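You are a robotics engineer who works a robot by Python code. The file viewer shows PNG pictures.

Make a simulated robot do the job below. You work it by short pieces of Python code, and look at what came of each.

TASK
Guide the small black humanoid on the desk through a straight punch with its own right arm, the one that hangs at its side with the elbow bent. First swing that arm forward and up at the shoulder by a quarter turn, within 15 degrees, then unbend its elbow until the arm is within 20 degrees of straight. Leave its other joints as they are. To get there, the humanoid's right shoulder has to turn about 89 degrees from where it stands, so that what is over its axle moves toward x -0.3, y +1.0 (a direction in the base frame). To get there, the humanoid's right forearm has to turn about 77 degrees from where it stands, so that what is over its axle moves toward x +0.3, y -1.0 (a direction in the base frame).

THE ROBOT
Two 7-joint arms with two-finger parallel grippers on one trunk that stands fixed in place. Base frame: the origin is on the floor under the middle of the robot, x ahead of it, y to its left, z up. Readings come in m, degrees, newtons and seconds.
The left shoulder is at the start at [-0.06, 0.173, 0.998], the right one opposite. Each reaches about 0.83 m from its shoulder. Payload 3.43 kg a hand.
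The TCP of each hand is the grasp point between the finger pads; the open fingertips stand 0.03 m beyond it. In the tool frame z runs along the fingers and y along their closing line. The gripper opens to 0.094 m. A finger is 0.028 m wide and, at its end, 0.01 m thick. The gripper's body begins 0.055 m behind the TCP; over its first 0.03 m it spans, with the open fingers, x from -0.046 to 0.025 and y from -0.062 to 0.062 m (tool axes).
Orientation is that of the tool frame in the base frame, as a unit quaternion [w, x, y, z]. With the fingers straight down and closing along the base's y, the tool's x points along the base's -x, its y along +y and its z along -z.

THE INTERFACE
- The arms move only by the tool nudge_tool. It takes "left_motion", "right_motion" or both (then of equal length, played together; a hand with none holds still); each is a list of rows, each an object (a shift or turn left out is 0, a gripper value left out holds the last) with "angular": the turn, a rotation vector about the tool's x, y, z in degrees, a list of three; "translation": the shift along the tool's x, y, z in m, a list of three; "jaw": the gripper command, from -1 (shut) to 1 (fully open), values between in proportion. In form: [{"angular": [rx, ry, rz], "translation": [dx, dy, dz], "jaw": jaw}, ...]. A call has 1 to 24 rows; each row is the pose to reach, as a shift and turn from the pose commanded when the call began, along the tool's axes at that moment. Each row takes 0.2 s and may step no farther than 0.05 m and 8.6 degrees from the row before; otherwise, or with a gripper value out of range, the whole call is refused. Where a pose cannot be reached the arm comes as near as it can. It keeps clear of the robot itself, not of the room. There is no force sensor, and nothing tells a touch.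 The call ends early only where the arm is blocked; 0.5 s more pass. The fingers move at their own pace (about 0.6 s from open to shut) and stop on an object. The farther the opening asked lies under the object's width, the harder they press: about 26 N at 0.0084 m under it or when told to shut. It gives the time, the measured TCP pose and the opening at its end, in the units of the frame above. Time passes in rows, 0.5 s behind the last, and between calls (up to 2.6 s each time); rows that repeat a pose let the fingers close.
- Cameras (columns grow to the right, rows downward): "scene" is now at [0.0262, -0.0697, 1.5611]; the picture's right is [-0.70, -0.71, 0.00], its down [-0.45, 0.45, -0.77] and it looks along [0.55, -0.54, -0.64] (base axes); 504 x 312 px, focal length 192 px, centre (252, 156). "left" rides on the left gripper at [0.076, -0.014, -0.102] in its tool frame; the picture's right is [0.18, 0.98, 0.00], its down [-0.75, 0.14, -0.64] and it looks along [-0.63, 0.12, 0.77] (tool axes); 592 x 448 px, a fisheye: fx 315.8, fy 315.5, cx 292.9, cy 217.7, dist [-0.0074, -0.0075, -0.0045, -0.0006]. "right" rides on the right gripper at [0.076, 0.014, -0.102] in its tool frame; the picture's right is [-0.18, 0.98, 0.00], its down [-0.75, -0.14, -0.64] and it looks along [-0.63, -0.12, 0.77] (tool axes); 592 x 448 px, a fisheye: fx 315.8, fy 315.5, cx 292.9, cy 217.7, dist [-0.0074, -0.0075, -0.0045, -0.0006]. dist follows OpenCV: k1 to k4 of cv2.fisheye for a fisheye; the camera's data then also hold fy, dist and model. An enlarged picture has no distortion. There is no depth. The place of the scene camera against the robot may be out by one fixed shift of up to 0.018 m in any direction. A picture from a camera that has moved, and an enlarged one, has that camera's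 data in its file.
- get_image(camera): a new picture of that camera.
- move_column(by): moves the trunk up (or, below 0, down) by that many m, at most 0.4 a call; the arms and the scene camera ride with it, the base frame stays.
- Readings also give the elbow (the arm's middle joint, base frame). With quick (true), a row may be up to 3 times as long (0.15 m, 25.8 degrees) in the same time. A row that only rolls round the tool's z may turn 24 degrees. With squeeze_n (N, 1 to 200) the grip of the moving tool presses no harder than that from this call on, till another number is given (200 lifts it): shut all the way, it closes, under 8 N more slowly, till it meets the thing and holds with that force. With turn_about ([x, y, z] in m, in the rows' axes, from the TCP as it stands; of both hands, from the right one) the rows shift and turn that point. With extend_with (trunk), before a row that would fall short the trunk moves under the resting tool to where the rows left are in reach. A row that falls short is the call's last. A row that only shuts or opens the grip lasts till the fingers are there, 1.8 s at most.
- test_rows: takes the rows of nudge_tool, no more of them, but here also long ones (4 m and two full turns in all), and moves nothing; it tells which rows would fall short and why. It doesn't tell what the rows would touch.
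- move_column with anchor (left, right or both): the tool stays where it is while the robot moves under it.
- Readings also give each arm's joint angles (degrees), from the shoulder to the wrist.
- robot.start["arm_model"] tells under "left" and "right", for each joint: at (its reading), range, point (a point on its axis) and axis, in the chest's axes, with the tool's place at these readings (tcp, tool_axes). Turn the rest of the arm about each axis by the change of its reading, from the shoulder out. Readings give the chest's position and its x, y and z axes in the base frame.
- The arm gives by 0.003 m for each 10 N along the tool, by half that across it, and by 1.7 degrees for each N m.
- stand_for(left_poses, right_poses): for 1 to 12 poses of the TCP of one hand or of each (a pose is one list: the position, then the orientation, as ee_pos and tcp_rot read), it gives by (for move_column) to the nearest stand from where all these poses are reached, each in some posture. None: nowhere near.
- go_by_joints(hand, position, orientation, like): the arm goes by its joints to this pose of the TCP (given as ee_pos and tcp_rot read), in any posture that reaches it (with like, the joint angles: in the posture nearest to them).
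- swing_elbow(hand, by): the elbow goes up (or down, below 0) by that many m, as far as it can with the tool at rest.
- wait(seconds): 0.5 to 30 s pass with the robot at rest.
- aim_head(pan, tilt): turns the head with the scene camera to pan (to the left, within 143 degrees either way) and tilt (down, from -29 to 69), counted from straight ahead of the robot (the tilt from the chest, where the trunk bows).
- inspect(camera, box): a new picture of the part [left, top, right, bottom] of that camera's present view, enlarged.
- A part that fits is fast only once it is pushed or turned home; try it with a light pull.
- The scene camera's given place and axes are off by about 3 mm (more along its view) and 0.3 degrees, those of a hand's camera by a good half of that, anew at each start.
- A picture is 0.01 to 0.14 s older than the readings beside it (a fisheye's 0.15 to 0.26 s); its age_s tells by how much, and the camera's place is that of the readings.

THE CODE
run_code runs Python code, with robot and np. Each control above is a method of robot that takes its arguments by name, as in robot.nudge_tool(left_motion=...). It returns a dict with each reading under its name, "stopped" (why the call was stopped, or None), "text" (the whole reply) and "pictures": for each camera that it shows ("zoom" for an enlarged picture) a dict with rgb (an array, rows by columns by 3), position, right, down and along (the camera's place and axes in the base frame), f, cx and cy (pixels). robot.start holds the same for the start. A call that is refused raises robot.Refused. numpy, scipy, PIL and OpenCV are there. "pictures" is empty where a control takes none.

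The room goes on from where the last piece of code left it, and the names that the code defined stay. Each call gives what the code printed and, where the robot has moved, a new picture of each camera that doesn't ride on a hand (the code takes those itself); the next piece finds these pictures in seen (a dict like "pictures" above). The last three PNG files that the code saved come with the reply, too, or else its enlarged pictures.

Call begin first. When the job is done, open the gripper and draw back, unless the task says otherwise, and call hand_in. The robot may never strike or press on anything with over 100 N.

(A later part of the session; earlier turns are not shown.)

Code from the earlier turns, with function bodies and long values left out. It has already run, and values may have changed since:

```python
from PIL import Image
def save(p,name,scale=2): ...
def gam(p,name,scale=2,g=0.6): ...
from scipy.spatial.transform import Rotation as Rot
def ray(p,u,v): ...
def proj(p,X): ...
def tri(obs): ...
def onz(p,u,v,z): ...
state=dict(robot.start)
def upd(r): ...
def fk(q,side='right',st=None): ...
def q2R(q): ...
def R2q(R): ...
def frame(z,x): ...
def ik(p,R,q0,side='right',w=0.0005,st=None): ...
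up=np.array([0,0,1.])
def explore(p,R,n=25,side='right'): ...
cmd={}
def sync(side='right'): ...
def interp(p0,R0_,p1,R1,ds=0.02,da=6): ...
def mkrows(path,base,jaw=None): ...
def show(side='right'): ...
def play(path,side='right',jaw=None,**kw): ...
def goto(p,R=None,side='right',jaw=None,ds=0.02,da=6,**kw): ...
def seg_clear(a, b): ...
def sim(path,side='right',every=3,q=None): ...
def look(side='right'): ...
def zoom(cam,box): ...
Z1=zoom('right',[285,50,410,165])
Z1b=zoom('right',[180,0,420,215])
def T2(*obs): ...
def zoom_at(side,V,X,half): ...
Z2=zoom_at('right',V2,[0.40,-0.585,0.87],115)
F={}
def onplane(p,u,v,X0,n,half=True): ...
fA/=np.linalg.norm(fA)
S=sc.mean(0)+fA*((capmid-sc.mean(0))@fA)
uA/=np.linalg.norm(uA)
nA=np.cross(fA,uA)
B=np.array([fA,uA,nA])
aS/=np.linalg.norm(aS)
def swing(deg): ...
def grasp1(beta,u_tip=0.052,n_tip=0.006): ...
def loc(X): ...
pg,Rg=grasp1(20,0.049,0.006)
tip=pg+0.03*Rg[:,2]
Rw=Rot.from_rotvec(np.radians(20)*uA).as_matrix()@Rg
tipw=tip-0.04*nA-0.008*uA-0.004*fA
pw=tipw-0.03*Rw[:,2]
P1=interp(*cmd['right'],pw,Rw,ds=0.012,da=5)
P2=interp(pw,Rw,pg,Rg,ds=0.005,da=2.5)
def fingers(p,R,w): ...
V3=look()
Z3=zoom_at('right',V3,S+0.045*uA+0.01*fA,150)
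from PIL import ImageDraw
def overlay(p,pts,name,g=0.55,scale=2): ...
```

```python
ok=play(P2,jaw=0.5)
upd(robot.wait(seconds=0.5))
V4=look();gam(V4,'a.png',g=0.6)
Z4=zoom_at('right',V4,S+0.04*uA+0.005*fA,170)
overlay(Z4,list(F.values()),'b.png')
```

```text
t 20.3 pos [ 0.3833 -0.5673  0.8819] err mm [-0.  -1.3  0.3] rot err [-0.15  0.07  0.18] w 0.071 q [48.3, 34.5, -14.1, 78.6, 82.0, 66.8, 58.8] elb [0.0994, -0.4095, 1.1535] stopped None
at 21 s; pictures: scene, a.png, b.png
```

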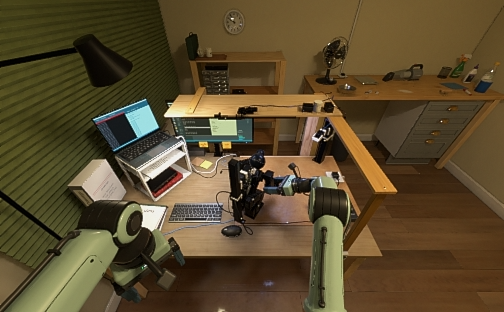

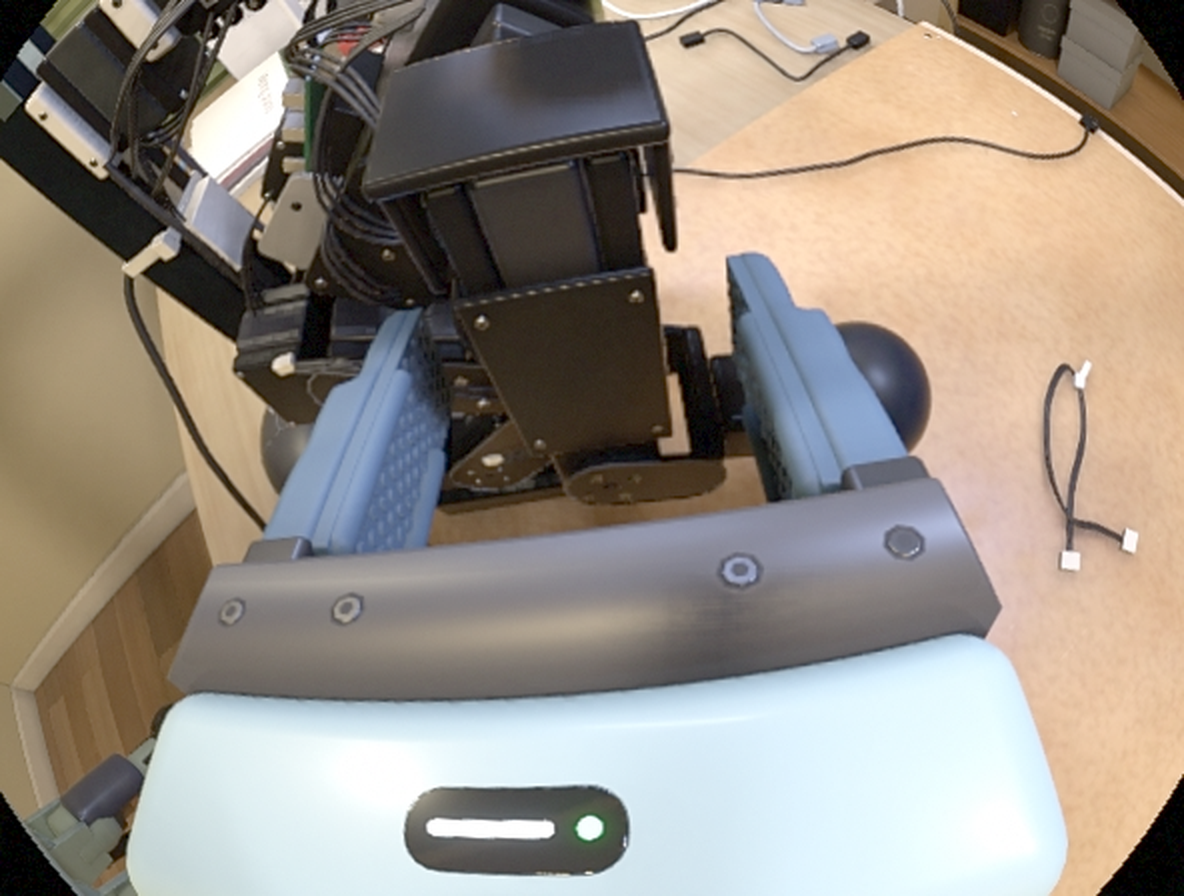

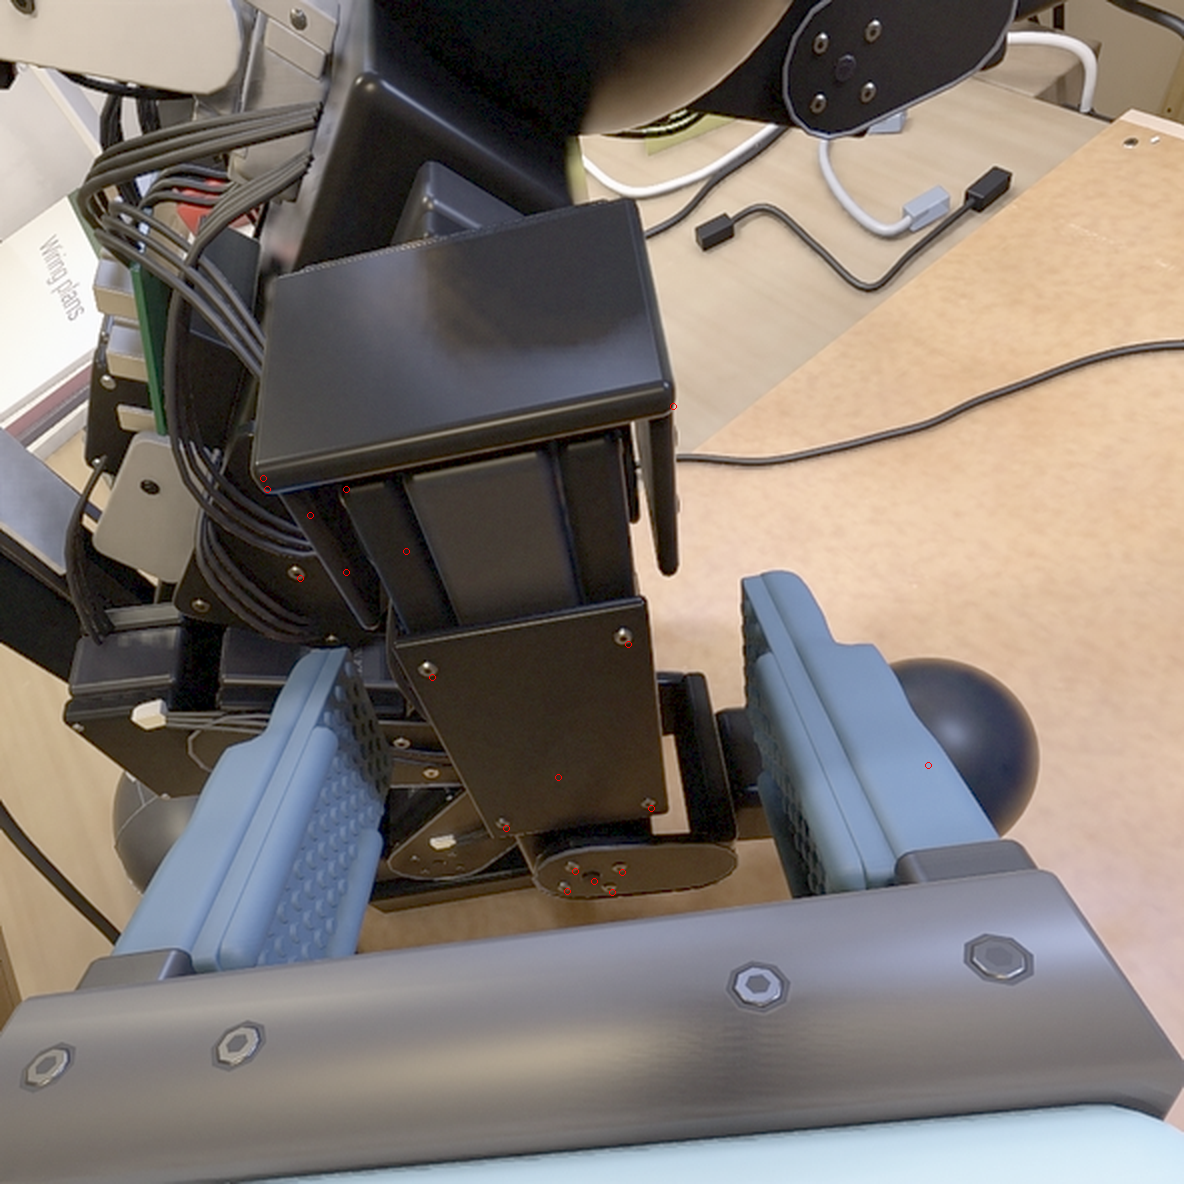

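```python
off=np.array([0,0.0012,0])
play([(pg+off,Rg)]*2,jaw=0.15)
play([cmd['right']]*7,jaw=-1,squeeze_n=14)
upd(robot.wait(seconds=0.5));show()
V5=look()
Z5=zoom_at('right',V5,S+0.04*uA+0.005*fA,170)
overlay(Z5,list(F.values()),'b.png')
```

```text
t 21.3 pos [ 0.382  -0.5648  0.8818] err mm [-1.3  0.   0.2] rot err [-0.09  0.08  0.08] w 0.0538 q [48.2, 34.3, -14.1, 79.0, 82.2, 66.6, 58.5] elb [0.0991, -0.4106, 1.1552] stopped None
t 23.6 pos [ 0.3834 -0.566   0.8804] err mm [ 0.1 -1.2 -1.2] rot err [ 0.03  0.01 -0.13] w 0.0362 q [48.2, 34.3, -14.1, 78.8, 82.0, 66.7, 58.9] elb [0.0983, -0.4108, 1.1541] stopped None
t 24.1 pos [ 0.3834 -0.566   0.8804] err mm [ 0.1 -1.2 -1.2] rot err [ 0.03  0.01 -0.13] w 0.0362 q [48.2, 34.3, -14.1, 78.8, 82.0, 66.7, 59.0] elb [0.0983, -0.4108, 1.1541] stopped None
at 24 s; pictures: scene, b.png
```

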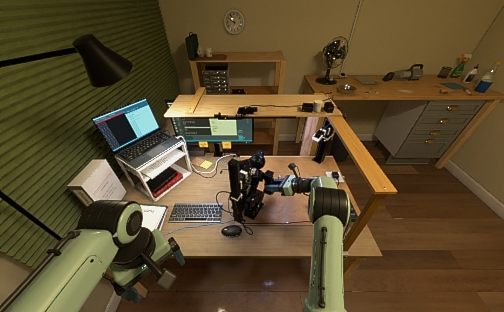

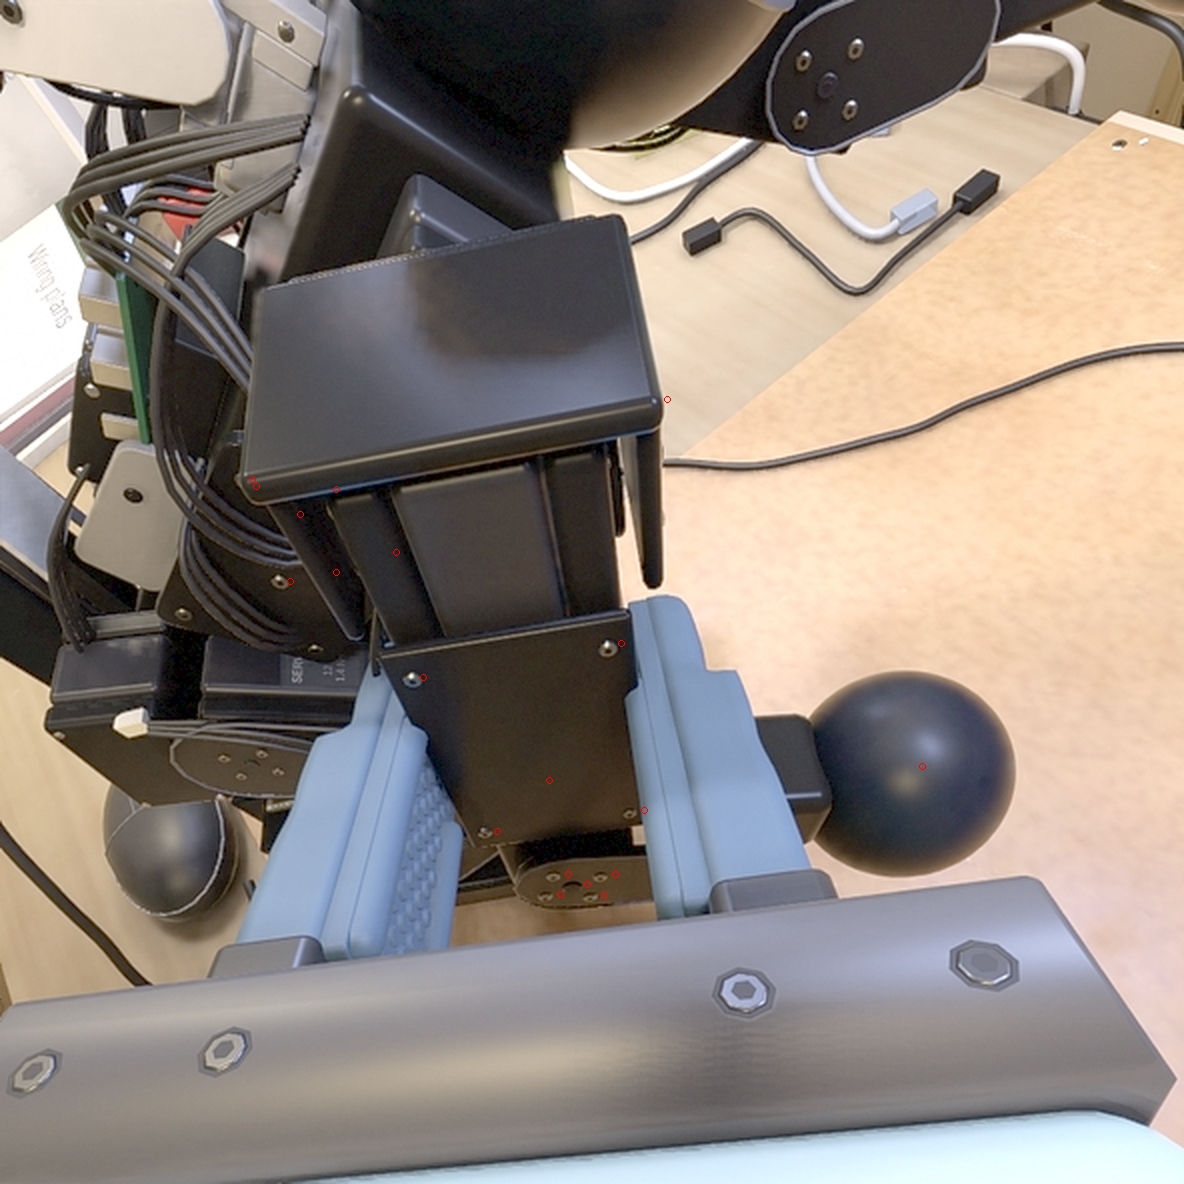

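```python
X,e=T2((Z2,362,620),(Z3,626,75));F['lhub']=X;print(X,e)
def px(p,X): return ((proj(p,X)+0.25)*2).round(0)
print('Z4',px(Z4,X),(846,67),'Z5',px(Z5,X),(827,85))
X,e=T2((Z1,117,152),(Z3,166,65));F['wscrew']=X;print(X,e)
print('Z4',px(Z4,X),(298,19),'Z5',px(Z5,X),(287,32))
X,e=T2((Z1b,434,745),(Z3,49,594));F['gscrew']=X;print(X,e)
print('Z4',px(Z4,X),(150,486),'Z5',px(Z5,X),(133,495))
X=onz(Z3,856/2,142/2,0.716);print(X,'Z4',px(Z4,X),(1130,143),'Z5',px(Z5,X),(1119,145))
print(Z4['position'],Z5['position'],Z4['f'],Z5['f'],Z4['cx'],Z5['cx'],Z4['cy'],Z5['cy'])
```

```text
[ 0.538  -0.6033  0.8889] [0.0003, 0.0003]
Z4 [845.  79.] (846, 67) Z5 [838.  73.] (827, 85)
[ 0.465  -0.5335  0.9458] [0.0001, 0.0001]
Z4 [306.  34.] (298, 19) Z5 [294.  28.] (287, 32)
[ 0.4405 -0.4669  0.8919] [0.0006, 0.0006]
Z4 [157. 493.] (150, 486) Z5 [146. 495.] (133, 495)
[ 0.7762 -0.7213  0.716 ] Z4 [1128.  148.] (1130, 143) Z5 [1121.  145.] (1119, 145)
[ 0.3343 -0.6077  0.9927] [ 0.3341 -0.607   0.9915] 392.1 391.7 279.3 272.3 405.2 408.4
at 24 s; pictures: none, as the robot has not moved
```

```python
pg0,Rg0=cmd['right']
def arc1(d0,d1,step=3.0):
    n=int(np.ceil(abs(d1-d0)/step))
    return [(S+swing(d)@(pg0-S),swing(d)@Rg0) for d in np.linspace(d0,d1,n+1)[1:]]
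print(robot.test_rows(right_motion=mkrows(arc1(0,90,5),cmd['right']))['text'])
ok=play(arc1(0,20,2.5))
upd(robot.wait(seconds=0.5));show()
armkeys=['pl_tb','pl_tf','pl_bb','pl_bf','hub','e1','e2','e3','e4','fist','cap_bo','cap_fo']
bodykeys=['body1','body2','body3','body4','knee','lhub','wscrew','gscrew']
def pred(d): return [S+swing(d)@(F[k]-S) for k in armkeys]+[F[k] for k in bodykeys]
V6=look()
Z6=zoom_at('right',V6,S+swing(20)@(0.04*uA+0.005*fA),170)
overlay(Z6,pred(20),'b.png')
```

```text
every row is in reach
t 26.3 pos [ 0.386  -0.5791  0.8805] err mm [-0.6 -2.1 -1.4] rot err [0.57 0.28 0.3 ] w 0.0362 q [48.1, 32.0, -12.7, 84.3, 89.3, 58.9, 35.1] elb [0.0915, -0.4049, 1.1635] stopped None
t 26.8 pos [ 0.3861 -0.5791  0.8805] err mm [-0.5 -2.1 -1.4] rot err [0.44 0.3  0.06] w 0.0362 q [48.1, 32.0, -12.7, 84.3, 89.3, 58.9, 35.0] elb [0.0915, -0.4049, 1.1635] stopped None
at 27 s; pictures: scene, b.png
```

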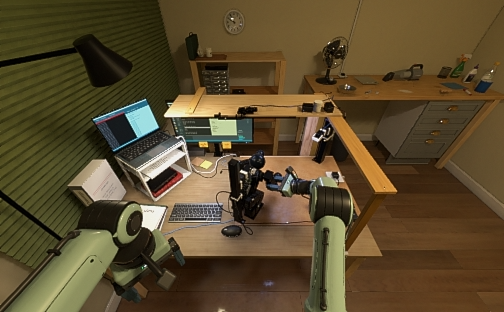

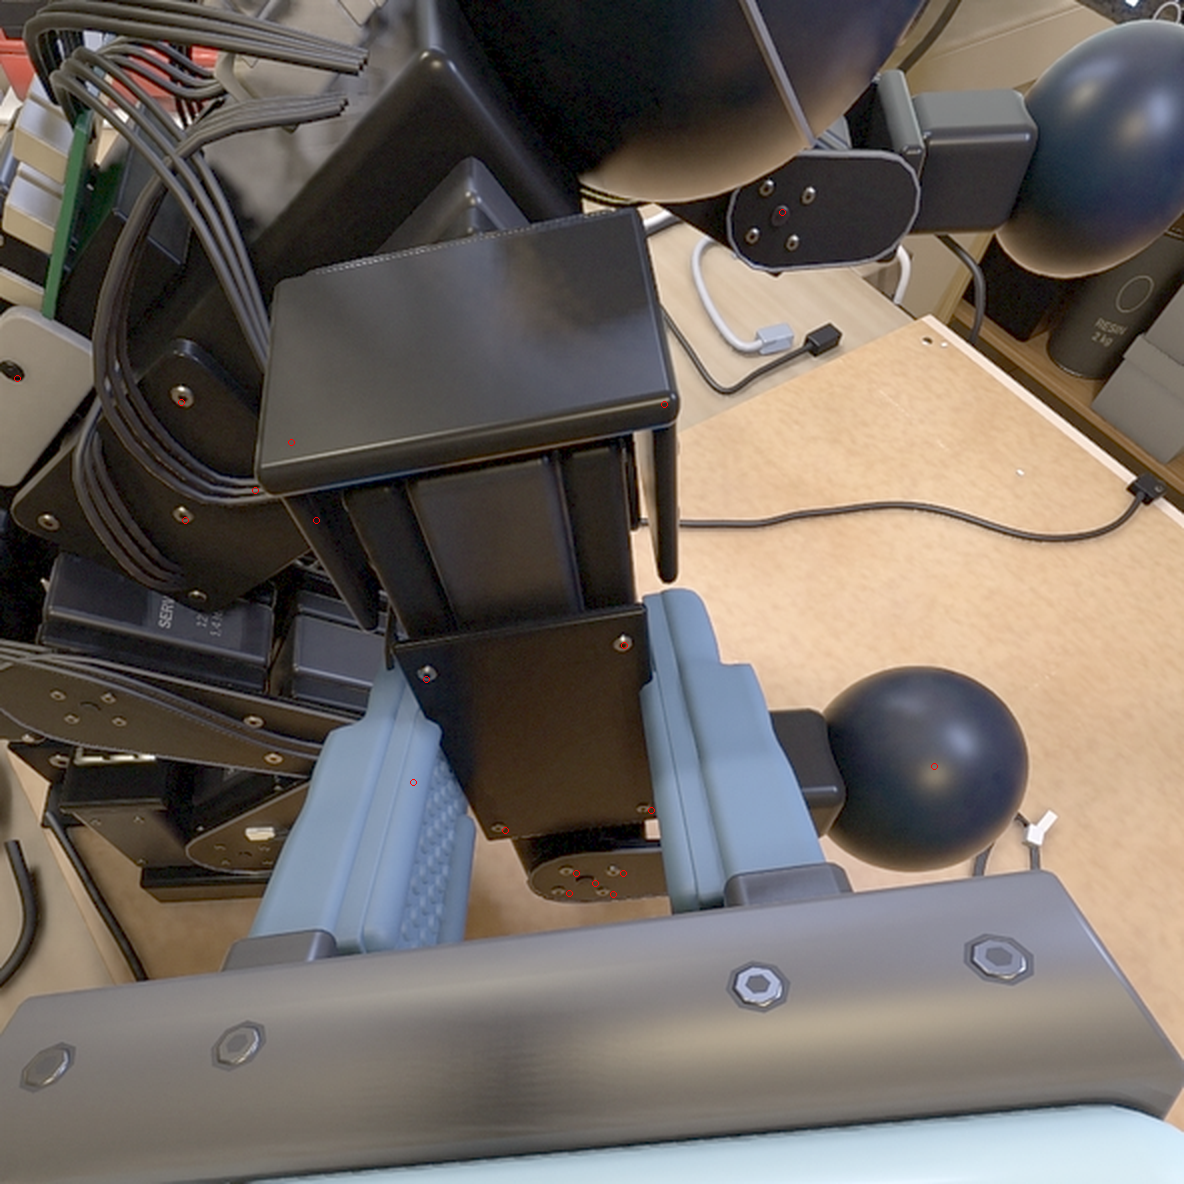

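```python
ok=play(arc1(20,55,2.5))
upd(robot.wait(seconds=0.5));show()
V7=look()
Z7=zoom_at('right',V7,S+swing(55)@(0.04*uA+0.005*fA),170)
overlay(Z7,pred(55),'b.png')
```

```text
t 29.9 pos [ 0.3917 -0.596   0.8914] err mm [ 0.2 -0.6 -0.9] rot err [0.8  0.38 0.12] w 0.0361 q [48.1, 30.3, -10.7, 92.2, 111.1, 55.2, -14.1] elb [0.0885, -0.4023, 1.1707] stopped None
t 30.4 pos [ 0.3917 -0.5961  0.8915] err mm [ 0.2 -0.7 -0.8] rot err [0.65 0.38 0.15] w 0.0361 q [48.1, 30.3, -10.7, 92.2, 111.2, 55.1, -14.2] elb [0.0885, -0.4023, 1.1707] stopped None
at 30 s; pictures: scene, b.png
```

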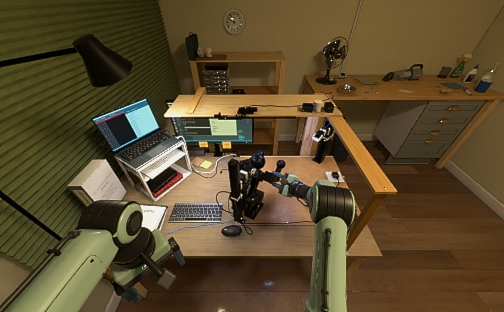

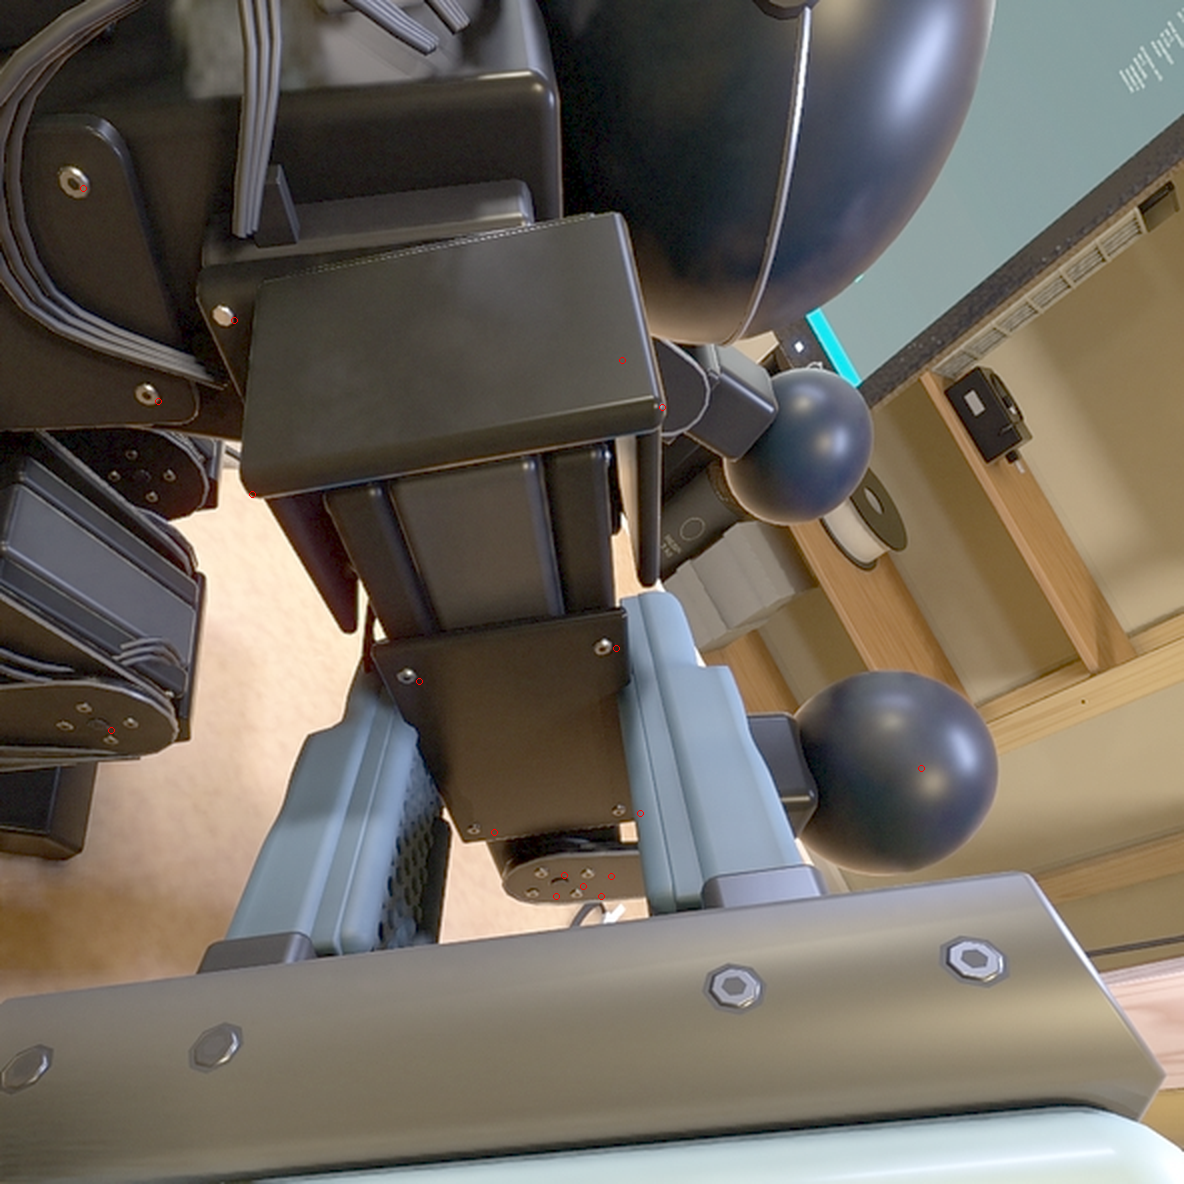

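```python
ok=play(arc1(55,91,2.5))
upd(robot.wait(seconds=0.5));show()
V8=look()
Z8=zoom_at('right',V8,S+swing(89)@(0.04*uA+0.005*fA),170)
overlay(Z8,pred(89),'b.png')
Zs2=zoom('scene',[228,140,312,196]);gam(Zs2,'a.png')
```

```text
t 33.9 pos [ 0.3929 -0.6054  0.9127] err mm [-1.1 -0.6  0.2] rot err [ 0.39  0.63 -0.01] w 0.0361 q [47.0, 33.1, -11.9, 94.8, 129.2, 67.4, -59.0] elb [0.1005, -0.4065, 1.1561] stopped None
t 34.4 pos [ 0.3929 -0.6054  0.9127] err mm [-1.1 -0.6  0.2] rot err [ 0.26  0.53 -0.01] w 0.0361 q [47.0, 33.1, -11.9, 94.7, 129.2, 67.5, -59.2] elb [0.1005, -0.4065, 1.1561] stopped None
at 34 s; pictures: scene, b.png, a.png
```

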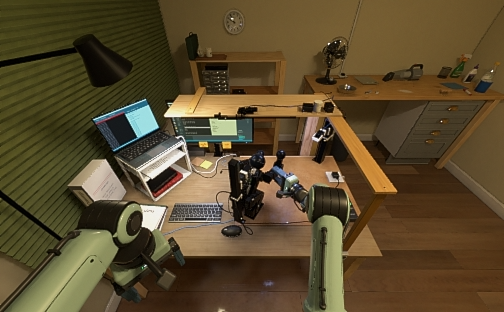

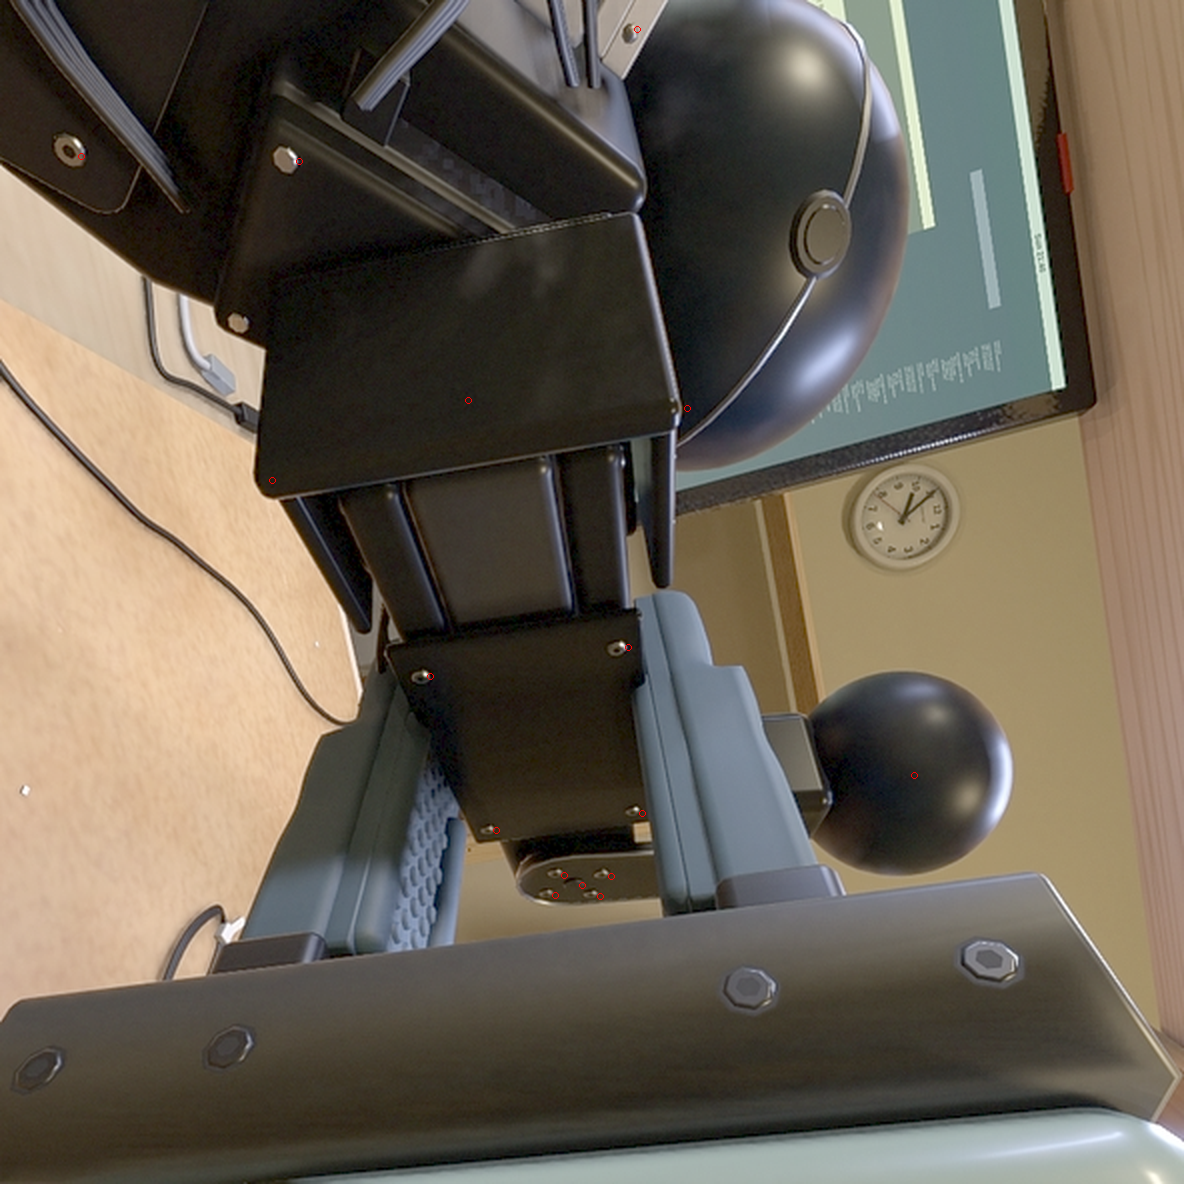

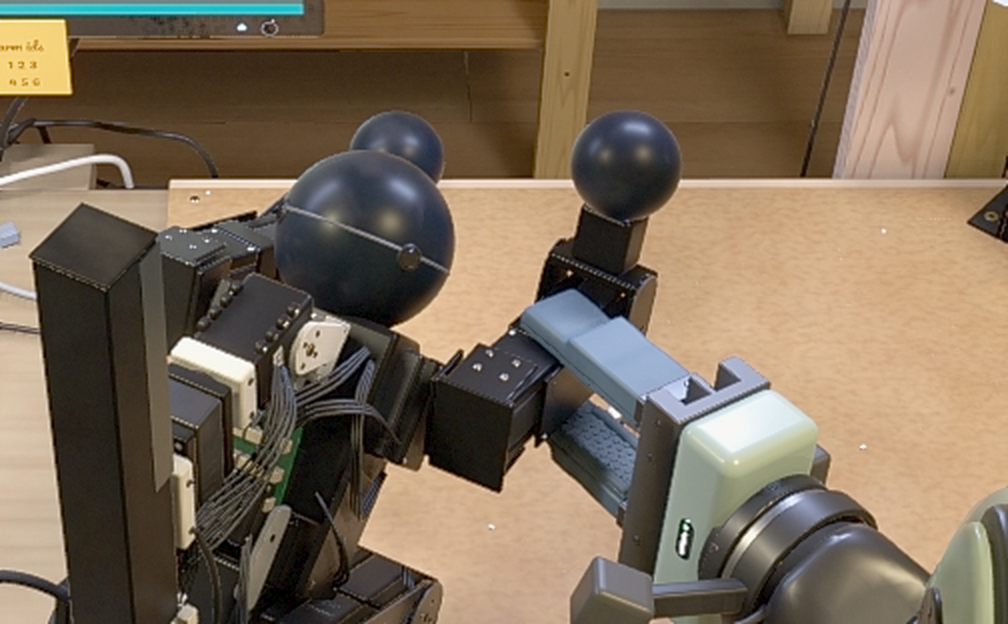

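```python
play([cmd['right']]*4,jaw=0.5)
upd(robot.wait(seconds=1.0))
V9=look()
Z9=zoom_at('right',V9,S+swing(89)@(0.04*uA+0.005*fA),170)
overlay(Z9,pred(89),'a.png')
p,R=cmd['right']
P=interp(p,R,p-0.05*R[:,2],R,ds=0.008)
sim(P)
```

```text
t 35.5 pos [ 0.3943 -0.6055  0.912 ] err mm [ 0.3 -0.7 -0.5] rot err [-0.06  0.15  0.04] w 0.0701 q [47.1, 33.2, -11.8, 94.7, 129.4, 67.9, -59.6] elb [0.0989, -0.4043, 1.1569] stopped None
0 [ 47.  33. -12.  96. 129.  69. -60.] e0.000 elb [ 0.1  -0.41  1.16] wr [ 0.19 -0.56  0.92] fore [0.13 0.14 0.37] hand [0.14 0.21 0.24]
3 [ 49.  31. -13. 100. 129.  72. -61.] e0.000 elb [ 0.09 -0.4   1.17] wr [ 0.17 -0.56  0.92] fore [0.12 0.13 0.38] hand [0.12 0.2  0.25]
6 [ 50.  29. -13. 104. 127.  74. -62.] e0.000 elb [ 0.08 -0.4   1.18] wr [ 0.14 -0.55  0.92] fore [0.1  0.12 0.4 ] hand [0.1  0.19 0.26]
at 37 s; pictures: scene, a.png
```

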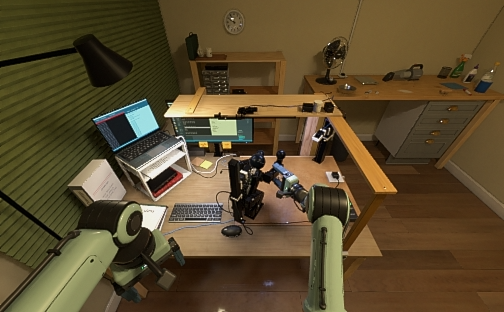

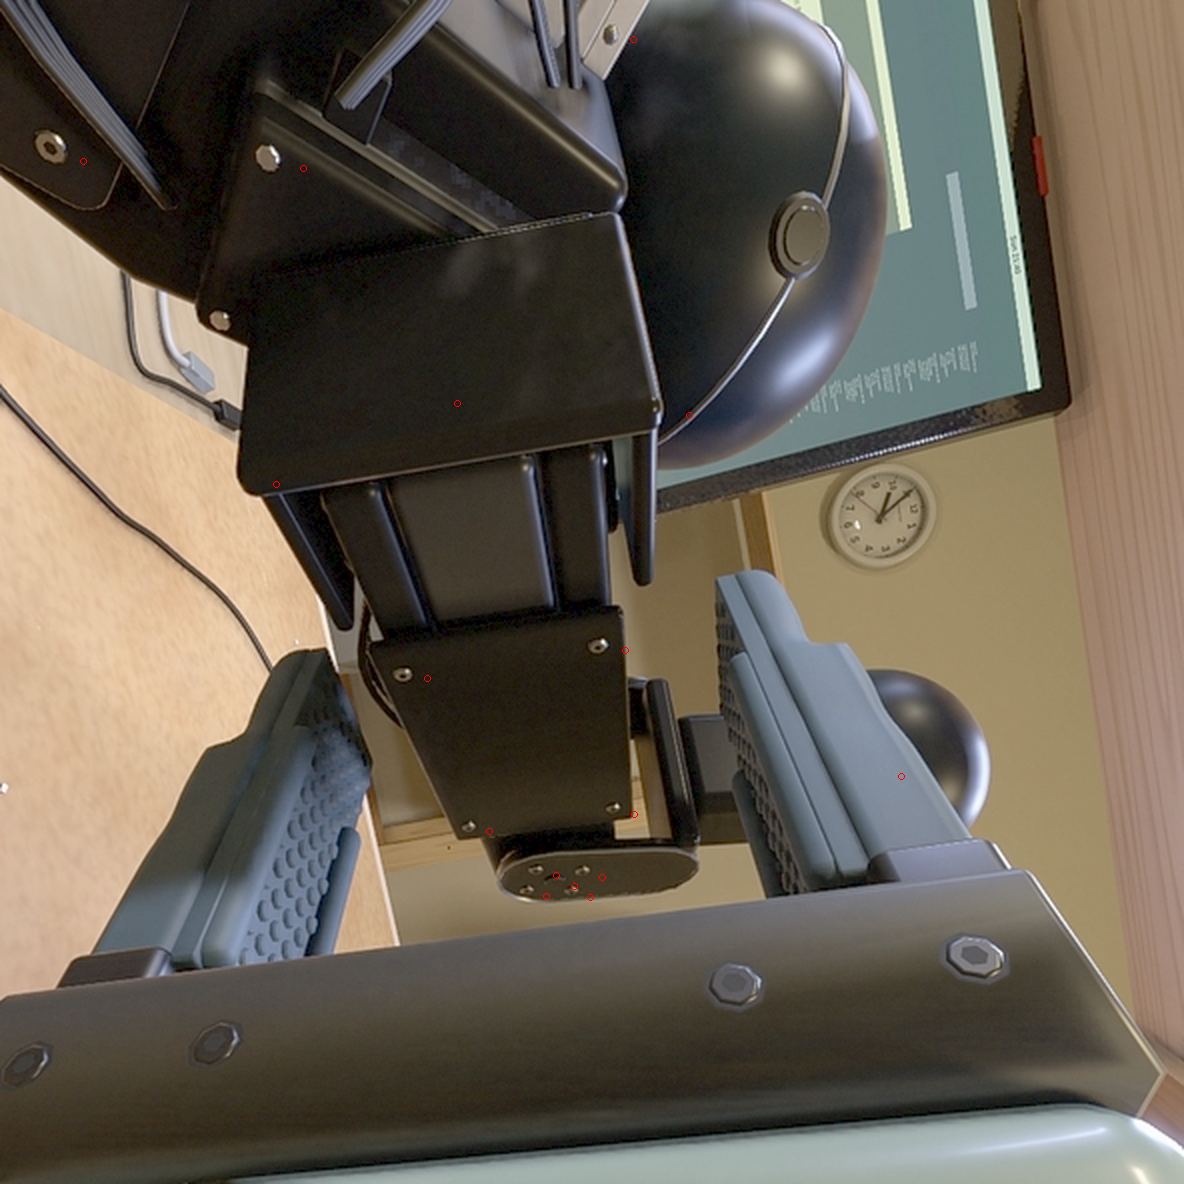

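```python
ok=play(P,jaw=0.6)
upd(robot.wait(seconds=0.5))
V10=look()
Z10=zoom_at('right',V10,S+swing(89)@(0.05*uA+0.03*fA),150)
overlay(Z10,pred(89),'a.png')
def setup(d):
    global f1,u1,n1,E,ball,dF
    W=swing(d);f1,u1,n1=W@fA,W@uA,W@nA
    E=S+0.0824*u1;ball=S+W@(F['fist']-S);dF=ball-E;dF-=n1*(dF@n1);dF/=np.linalg.norm(dF)
setup(89);print(f1,u1,n1,E,ball,dF)
def unb(d): return Rot.from_rotvec(n1*np.radians(d)).as_matrix()
print('bend',np.degrees(np.arccos(dF@u1)),np.degrees(np.arccos(unb(77)@dF@u1)))
def grasp2(beta,depth=0.012):
    b=np.radians(beta);z=n1*np.cos(b)+dF*np.sin(b);R=frame(z,dF)
    return ball-depth*z,R
for beta in(15,25):
    pb,Rb=grasp2(beta);pp=pb-0.05*Rb[:,2]
    Q=interp(*cmd['right'],pp,Rb)+interp(pp,Rb,pb,Rb);n0=len(Q)
    Q+=[(E+unb(d)@(pb-E),unb(d)@Rb) for d in np.linspace(5,78,10)]
    Q+=[(Q[-1][0]-0.05*Q[-1][1][:,2],Q[-1][1])]
    print(beta,n0,pb,Rb[:,2]);sim(Q)
```

```text
t 38.3 pos [ 0.3471 -0.595   0.9147] err mm [ 2.1 -0.  -0.1] rot err [ 0.19 -0.16  0.08] w 0.075 q [50.1, 29.5, -13.2, 103.7, 127.4, 74.4, -61.6] elb [0.0862, -0.4055, 1.173] stopped None
[ 0.0355 -0.1329  0.9905] [ 0.146  -0.9798 -0.1367] [ 0.9887  0.1494 -0.0154] [ 0.422  -0.6442  0.9061] [ 0.4275 -0.6661  0.9812] [ 0.0575 -0.2817  0.9578]
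bend 81.17161664870447 4.171616648704643
15 21 [ 0.4158 -0.667   0.9784] [0.9698 0.0714 0.233 ]
0 [ 51.  30. -13. 102. 125.  74. -54.] e0.000 elb [ 0.08 -0.41  1.17] wr [ 0.14 -0.56  0.93] fore [0.1  0.12 0.39] hand [0.1  0.19 0.26]
3 [ 54.  31. -11.  95. 119.  75. -32.] e0.000 elb [ 0.08 -0.42  1.17] wr [ 0.15 -0.59  0.93] fore [0.09 0.1  0.37] hand [0.1  0.18 0.24]
6 [ 57.  34. -10.  88. 115.  77. -10.] e0.000 elb [ 0.07 -0.43  1.15] wr [ 0.15 -0.62  0.94] fore [0.08 0.1  0.35] hand [0.1  0.17 0.23]
9 [ 59.  37.  -8.  81. 112.  80.  11.] e0.000 elb [ 0.07 -0.44  1.14] wr [ 0.15 -0.64  0.93] fore [0.08 0.09 0.33] hand [0.12 0.17 0.21]
12 [ 61.  40.  -5.  74. 112.  82.  31.] e0.000 elb [ 0.07 -0.45  1.12] wr [ 0.16 -0.66  0.93] fore [0.07 0.09 0.32] hand [0.13 0.17 0.2 ]
15 [ 63.  44.  -2.  67. 112.  84.  50.] e0.000 elb [ 0.07 -0.45  1.1 ] wr [ 0.16 -0.68  0.92] fore [0.07 0.09 0.31] hand [0.15 0.17 0.19]
18 [ 63.  47.   0.  61. 113.  82.  64.] e0.000 elb [ 0.07 -0.46  1.08] wr [ 0.18 -0.68  0.92] fore [0.08 0.1  0.29] hand [0.17 0.17 0.17]
21 [ 60.  49.   1.  54. 113.  76.  71.] e0.000 elb [ 0.09 -0.45  1.07] wr [ 0.22 -0.68  0.93] fore [0.1  0.11 0.27] hand [0.19 0.17 0.15]
24 [ 61.  52.   2.  50. 113.  69.  96.] e0.000 elb [ 0.09 -0.46  1.06] wr [ 0.22 -0.69  0.92] fore [0.1  0.11 0.27] hand [0.2  0.18 0.15]
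27 [ 61.  54.   1.  47. 110.  63. 122.] e0.000 elb [ 0.09 -0.46  1.04] wr [ 0.22 -0.7   0.92] fore [0.09 0.12 0.27] hand [0.2  0.19 0.17]
30 [ 60.  55.   0.  45. 106.  59. 148.] e0.000 elb [ 0.09 -0.46  1.04] wr [ 0.22 -0.7   0.91] fore [0.1  0.13 0.28] hand [0.2 0.2 0.2]
31 [ 65.  49.   1.  60. 108.  65. 141.] e0.000 elb [ 0.07 -0.46  1.07] wr [ 0.17 -0.69  0.91] fore [0.07 0.09 0.31] hand [0.16 0.19 0.21]
25 21 [ 0.4164 -0.6663  0.9765] [0.9203 0.0164 0.3908]
0 [ 51.  30. -13. 102. 125.  75. -54.] e0.000 elb [ 0.08 -0.41  1.17] wr [ 0.14 -0.56  0.92] fore [0.1  0.12 0.39] hand [0.1  0.19 0.26]
3 [ 55.  33. -11.  94. 120.  78. -32.] e0.000 elb [ 0.08 -0.42  1.16] wr [ 0.15 -0.59  0.92] fore [0.09 0.1  0.37] hand [0.1  0.19 0.24]
6 [ 58.  37.  -8.  87. 116.  81. -12.] e0.000 elb [ 0.08 -0.43  1.14] wr [ 0.15 -0.62  0.92] fore [0.08 0.1  0.36] hand [0.11 0.19 0.23]
9 [ 60.  41.  -5.  79. 115.  84.   8.] e0.000 elb [ 0.07 -0.44  1.12] wr [ 0.16 -0.64  0.91] fore [0.08 0.09 0.35] hand [0.12 0.2  0.22]
12 [ 63.  45.  -2.  72. 116.  87.  27.] e0.000 elb [ 0.07 -0.45  1.09] wr [ 0.16 -0.66  0.89] fore [0.08 0.09 0.34] hand [0.14 0.2  0.21]
15 [ 64.  48.   2.  66. 117.  88.  45.] e0.000 elb [ 0.07 -0.46  1.07] wr [ 0.17 -0.67  0.88] fore [0.07 0.1  0.33] hand [0.15 0.2  0.19]
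18 [ 64.  51.   5.  61. 119.  86.  57.] e0.000 elb [ 0.07 -0.46  1.06] wr [ 0.2  -0.67  0.88] fore [0.09 0.11 0.32] hand [0.17 0.2  0.17]
21 [ 61.  52.   6.  56. 120.  79.  63.] e0.000 elb [ 0.09 -0.46  1.06] wr [ 0.23 -0.67  0.9 ] fore [0.1  0.12 0.3 ] hand [0.2  0.2  0.15]
24 [ 62.  51.   8.  58. 123.  69.  83.] e0.000 elb [ 0.08 -0.46  1.06] wr [ 0.23 -0.66  0.9 ] fore [0.1  0.11 0.3 ] hand [0.19 0.21 0.15]
27 [ 63.  49.   9.  60. 122.  59. 105.] e0.000 elb [ 0.08 -0.46  1.07] wr [ 0.23 -0.66  0.9 ] fore [0.1  0.11 0.3 ] hand [0.19 0.21 0.18]
30 [ 63.  49.   9.  61. 116.  49. 131.] e0.000 elb [ 0.08 -0.46  1.07] wr [ 0.23 -0.66  0.91] fore [0.1  0.11 0.29] hand [0.19 0.2  0.2 ]
31 [ 67.  42.   9.  75. 118.  56. 125.] e0.000 elb [ 0.06 -0.46  1.11] wr [ 0.18 -0.65  0.91] fore [0.08 0.08 0.33] hand [0.14 0.19 0.22]
at 39 s; pictures: scene, a.png
```

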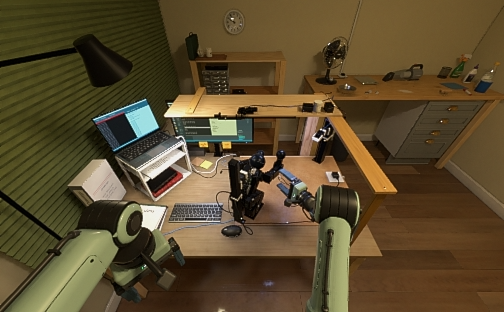

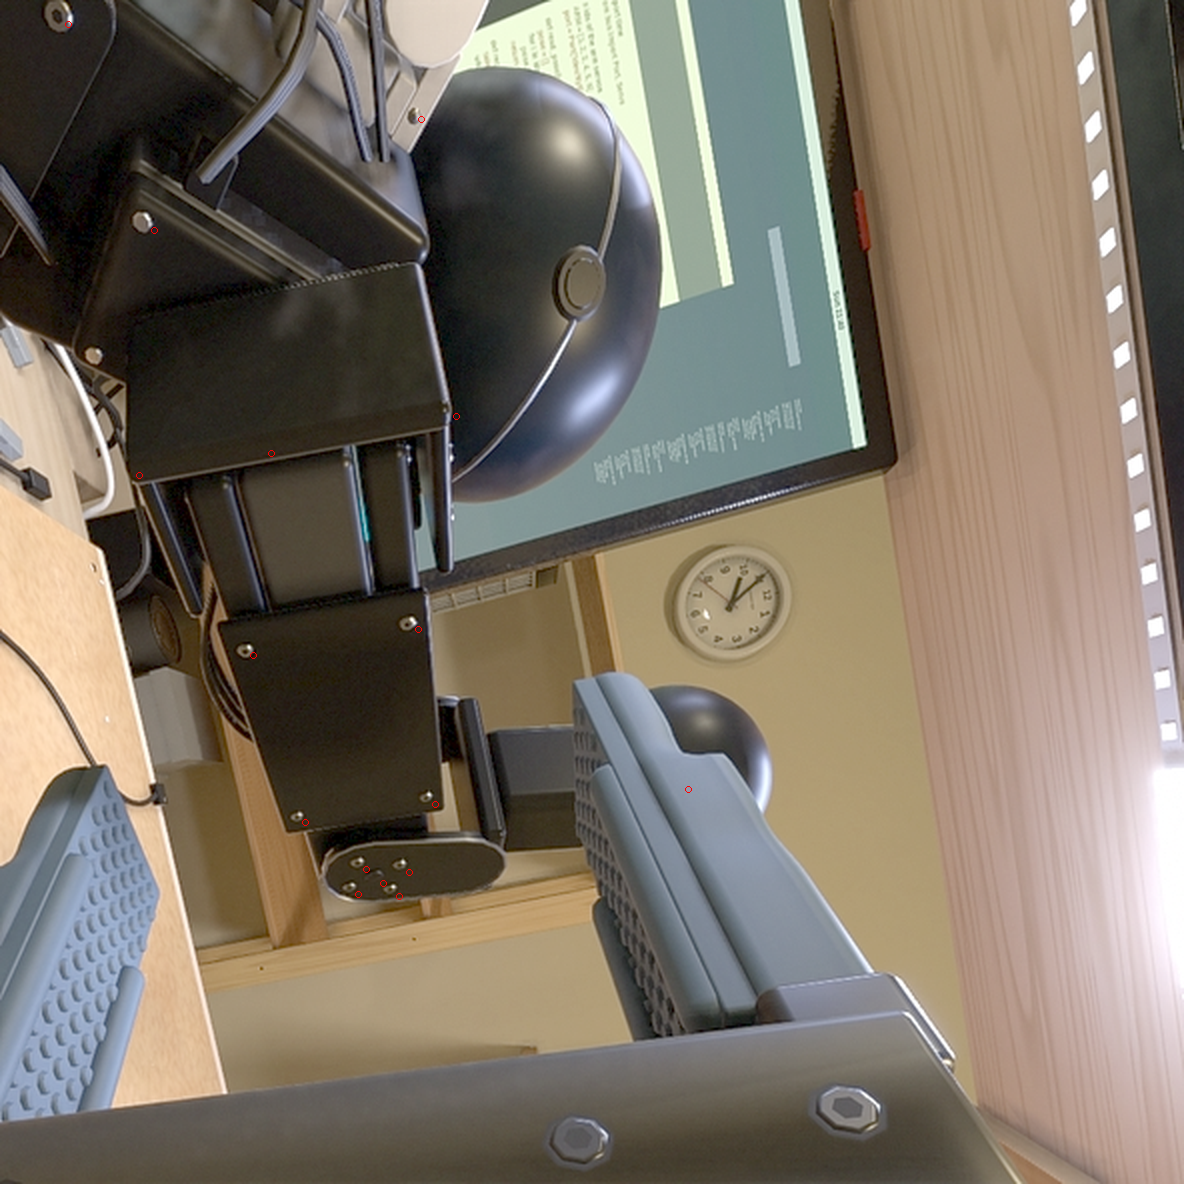

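```python
tF=np.cross(n1,dF);print(tF)
def grasp2(beta,gamma,depth=0.012):
    b,g=np.radians([beta,gamma])
    z=(n1*np.cos(g)+tF*np.sin(g))*np.cos(b)+dF*np.sin(b);R=frame(z,dF)
    return ball-depth*z,R
for beta,gamma in((25,15),(28,22)):
    pb,Rb=grasp2(beta,gamma)
    Ry=Rot.from_rotvec([0,0,-np.radians(8)]).as_matrix()@Rb
    pp=ball-0.062*Ry[:,2]
    Q=interp(*cmd['right'],pp,Ry)+interp(pp,Ry,pb,Rb);n0=len(Q)
    Q+=[(E+unb(d)@(pb-E),unb(d)@Rb) for d in np.linspace(5,78,10)]
    Q+=[(Q[-1][0]-0.05*Q[-1][1][:,2],Q[-1][1])]
    print(beta,n0,pb,Rb[:,2]);sim(Q)
```

```text
[ 0.1388 -0.9478 -0.2871]
25 21 [ 0.4164 -0.6636  0.9773] [ 0.9223 -0.2105  0.3239]
0 [ 51.  30. -12. 103. 127.  75. -56.] e0.000 elb [ 0.08 -0.41  1.17] wr [ 0.15 -0.56  0.92] fore [0.1  0.12 0.39] hand [0.1  0.19 0.26]
3 [ 54.  32.  -9.  99. 127.  78. -39.] e0.000 elb [ 0.08 -0.42  1.16] wr [ 0.15 -0.57  0.91] fore [0.1  0.11 0.39] hand [0.1  0.2  0.25]
6 [ 57.  34.  -6.  96. 128.  80. -23.] e0.000 elb [ 0.08 -0.42  1.15] wr [ 0.16 -0.58  0.91] fore [0.1  0.11 0.38] hand [0.11 0.21 0.23]
9 [ 59.  36.  -2.  94. 130.  82.  -8.] e0.000 elb [ 0.07 -0.43  1.14] wr [ 0.16 -0.58  0.9 ] fore [0.1  0.11 0.38] hand [0.11 0.21 0.22]
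12 [ 61.  37.   3.  92. 133.  82.   6.] e0.000 elb [ 0.07 -0.44  1.14] wr [ 0.17 -0.58  0.89] fore [0.1  0.11 0.38] hand [0.12 0.22 0.21]
15 [ 62.  38.   7.  91. 136.  81.  20.] e0.000 elb [ 0.07 -0.44  1.13] wr [ 0.18 -0.58  0.89] fore [0.11 0.11 0.37] hand [0.13 0.22 0.2 ]
18 [ 63.  39.  10.  86. 136.  77.  32.] e0.000 elb [ 0.07 -0.44  1.12] wr [ 0.2  -0.59  0.9 ] fore [0.11 0.11 0.35] hand [0.15 0.22 0.18]
21 [ 61.  42.   9.  74. 131.  70.  45.] e0.000 elb [ 0.08 -0.44  1.11] wr [ 0.23 -0.62  0.92] fore [0.11 0.11 0.31] hand [0.18 0.21 0.15]
24 [ 62.  41.  11.  73. 129.  56.  69.] e0.000 elb [ 0.08 -0.44  1.12] wr [ 0.23 -0.63  0.94] fore [0.11 0.11 0.29] hand [0.18 0.19 0.15]
27 [ 63.  41.  12.  68. 119.  43.  99.] e0.000 elb [ 0.07 -0.45  1.11] wr [ 0.23 -0.64  0.95] fore [0.11 0.1  0.27] hand [0.19 0.17 0.17]
30 [ 61.  44.   8.  60.  98.  38. 142.] e0.000 elb [ 0.08 -0.45  1.1 ] wr [ 0.23 -0.66  0.96] fore [0.11 0.11 0.26] hand [0.2  0.15 0.2 ]
31 [ 66.  36.   8.  74. 103.  42. 134.] e0.000 elb [ 0.06 -0.44  1.14] wr [ 0.19 -0.65  0.97] fore [0.08 0.08 0.29] hand [0.15 0.13 0.2 ]
28 20 [ 0.4169 -0.6622  0.9771] [ 0.8823 -0.3234  0.3421]
0 [ 51.  30. -12. 103. 128.  76. -56.] e0.000 elb [ 0.08 -0.41  1.17] wr [ 0.15 -0.56  0.92] fore [0.1  0.12 0.4 ] hand [0.1  0.2  0.26]
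3 [ 54.  33.  -8. 100. 129.  79. -40.] e0.000 elb [ 0.08 -0.42  1.16] wr [ 0.15 -0.57  0.91] fore [0.1  0.12 0.39] hand [0.1  0.21 0.25]
6 [ 57.  35.  -4.  97. 132.  82. -26.] e0.000 elb [ 0.08 -0.43  1.15] wr [ 0.16 -0.57  0.9 ] fore [0.11 0.12 0.39] hand [0.11 0.22 0.23]
9 [ 59.  36.   1.  96. 136.  83. -11.] e0.000 elb [ 0.08 -0.43  1.14] wr [ 0.17 -0.57  0.89] fore [0.11 0.12 0.39] hand [0.12 0.23 0.22]
12 [ 60.  37.   6.  95. 141.  83.   2.] e0.000 elb [ 0.08 -0.43  1.13] wr [ 0.19 -0.56  0.89] fore [0.12 0.11 0.39] hand [0.14 0.23 0.21]
15 [ 62.  37.  11.  95. 146.  82.  15.] e0.000 elb [ 0.07 -0.44  1.13] wr [ 0.2  -0.55  0.89] fore [0.12 0.12 0.38] hand [0.16 0.23 0.2 ]
18 [ 62.  40.  12.  85. 142.  75.  26.] e0.000 elb [ 0.08 -0.44  1.12] wr [ 0.23 -0.58  0.9 ] fore [0.12 0.12 0.34] hand [0.18 0.23 0.16]
21 [ 62.  40.  14.  80. 140.  63.  41.] e0.000 elb [ 0.08 -0.44  1.12] wr [ 0.24 -0.6   0.92] fore [0.12 0.11 0.31] hand [0.19 0.21 0.15]
24 [ 64.  38.  17.  77. 136.  45.  65.] e0.000 elb [ 0.07 -0.44  1.13] wr [ 0.24 -0.61  0.95] fore [0.12 0.11 0.29] hand [0.19 0.18 0.16]
27 [ 66.  39.  20.  69. 115.  28. 103.] e0.000 elb [ 0.06 -0.44  1.12] wr [ 0.24 -0.63  0.97] fore [0.11 0.1  0.26] hand [0.2  0.16 0.18]
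30 [ 67.  32.  14.  76.  97.  32. 135.] e0.000 elb [ 0.05 -0.43  1.16] wr [ 0.2  -0.64  1.  ] fore [0.09 0.08 0.27] hand [0.16 0.12 0.2 ]
at 39 s; pictures: none, as the robot has not moved
```

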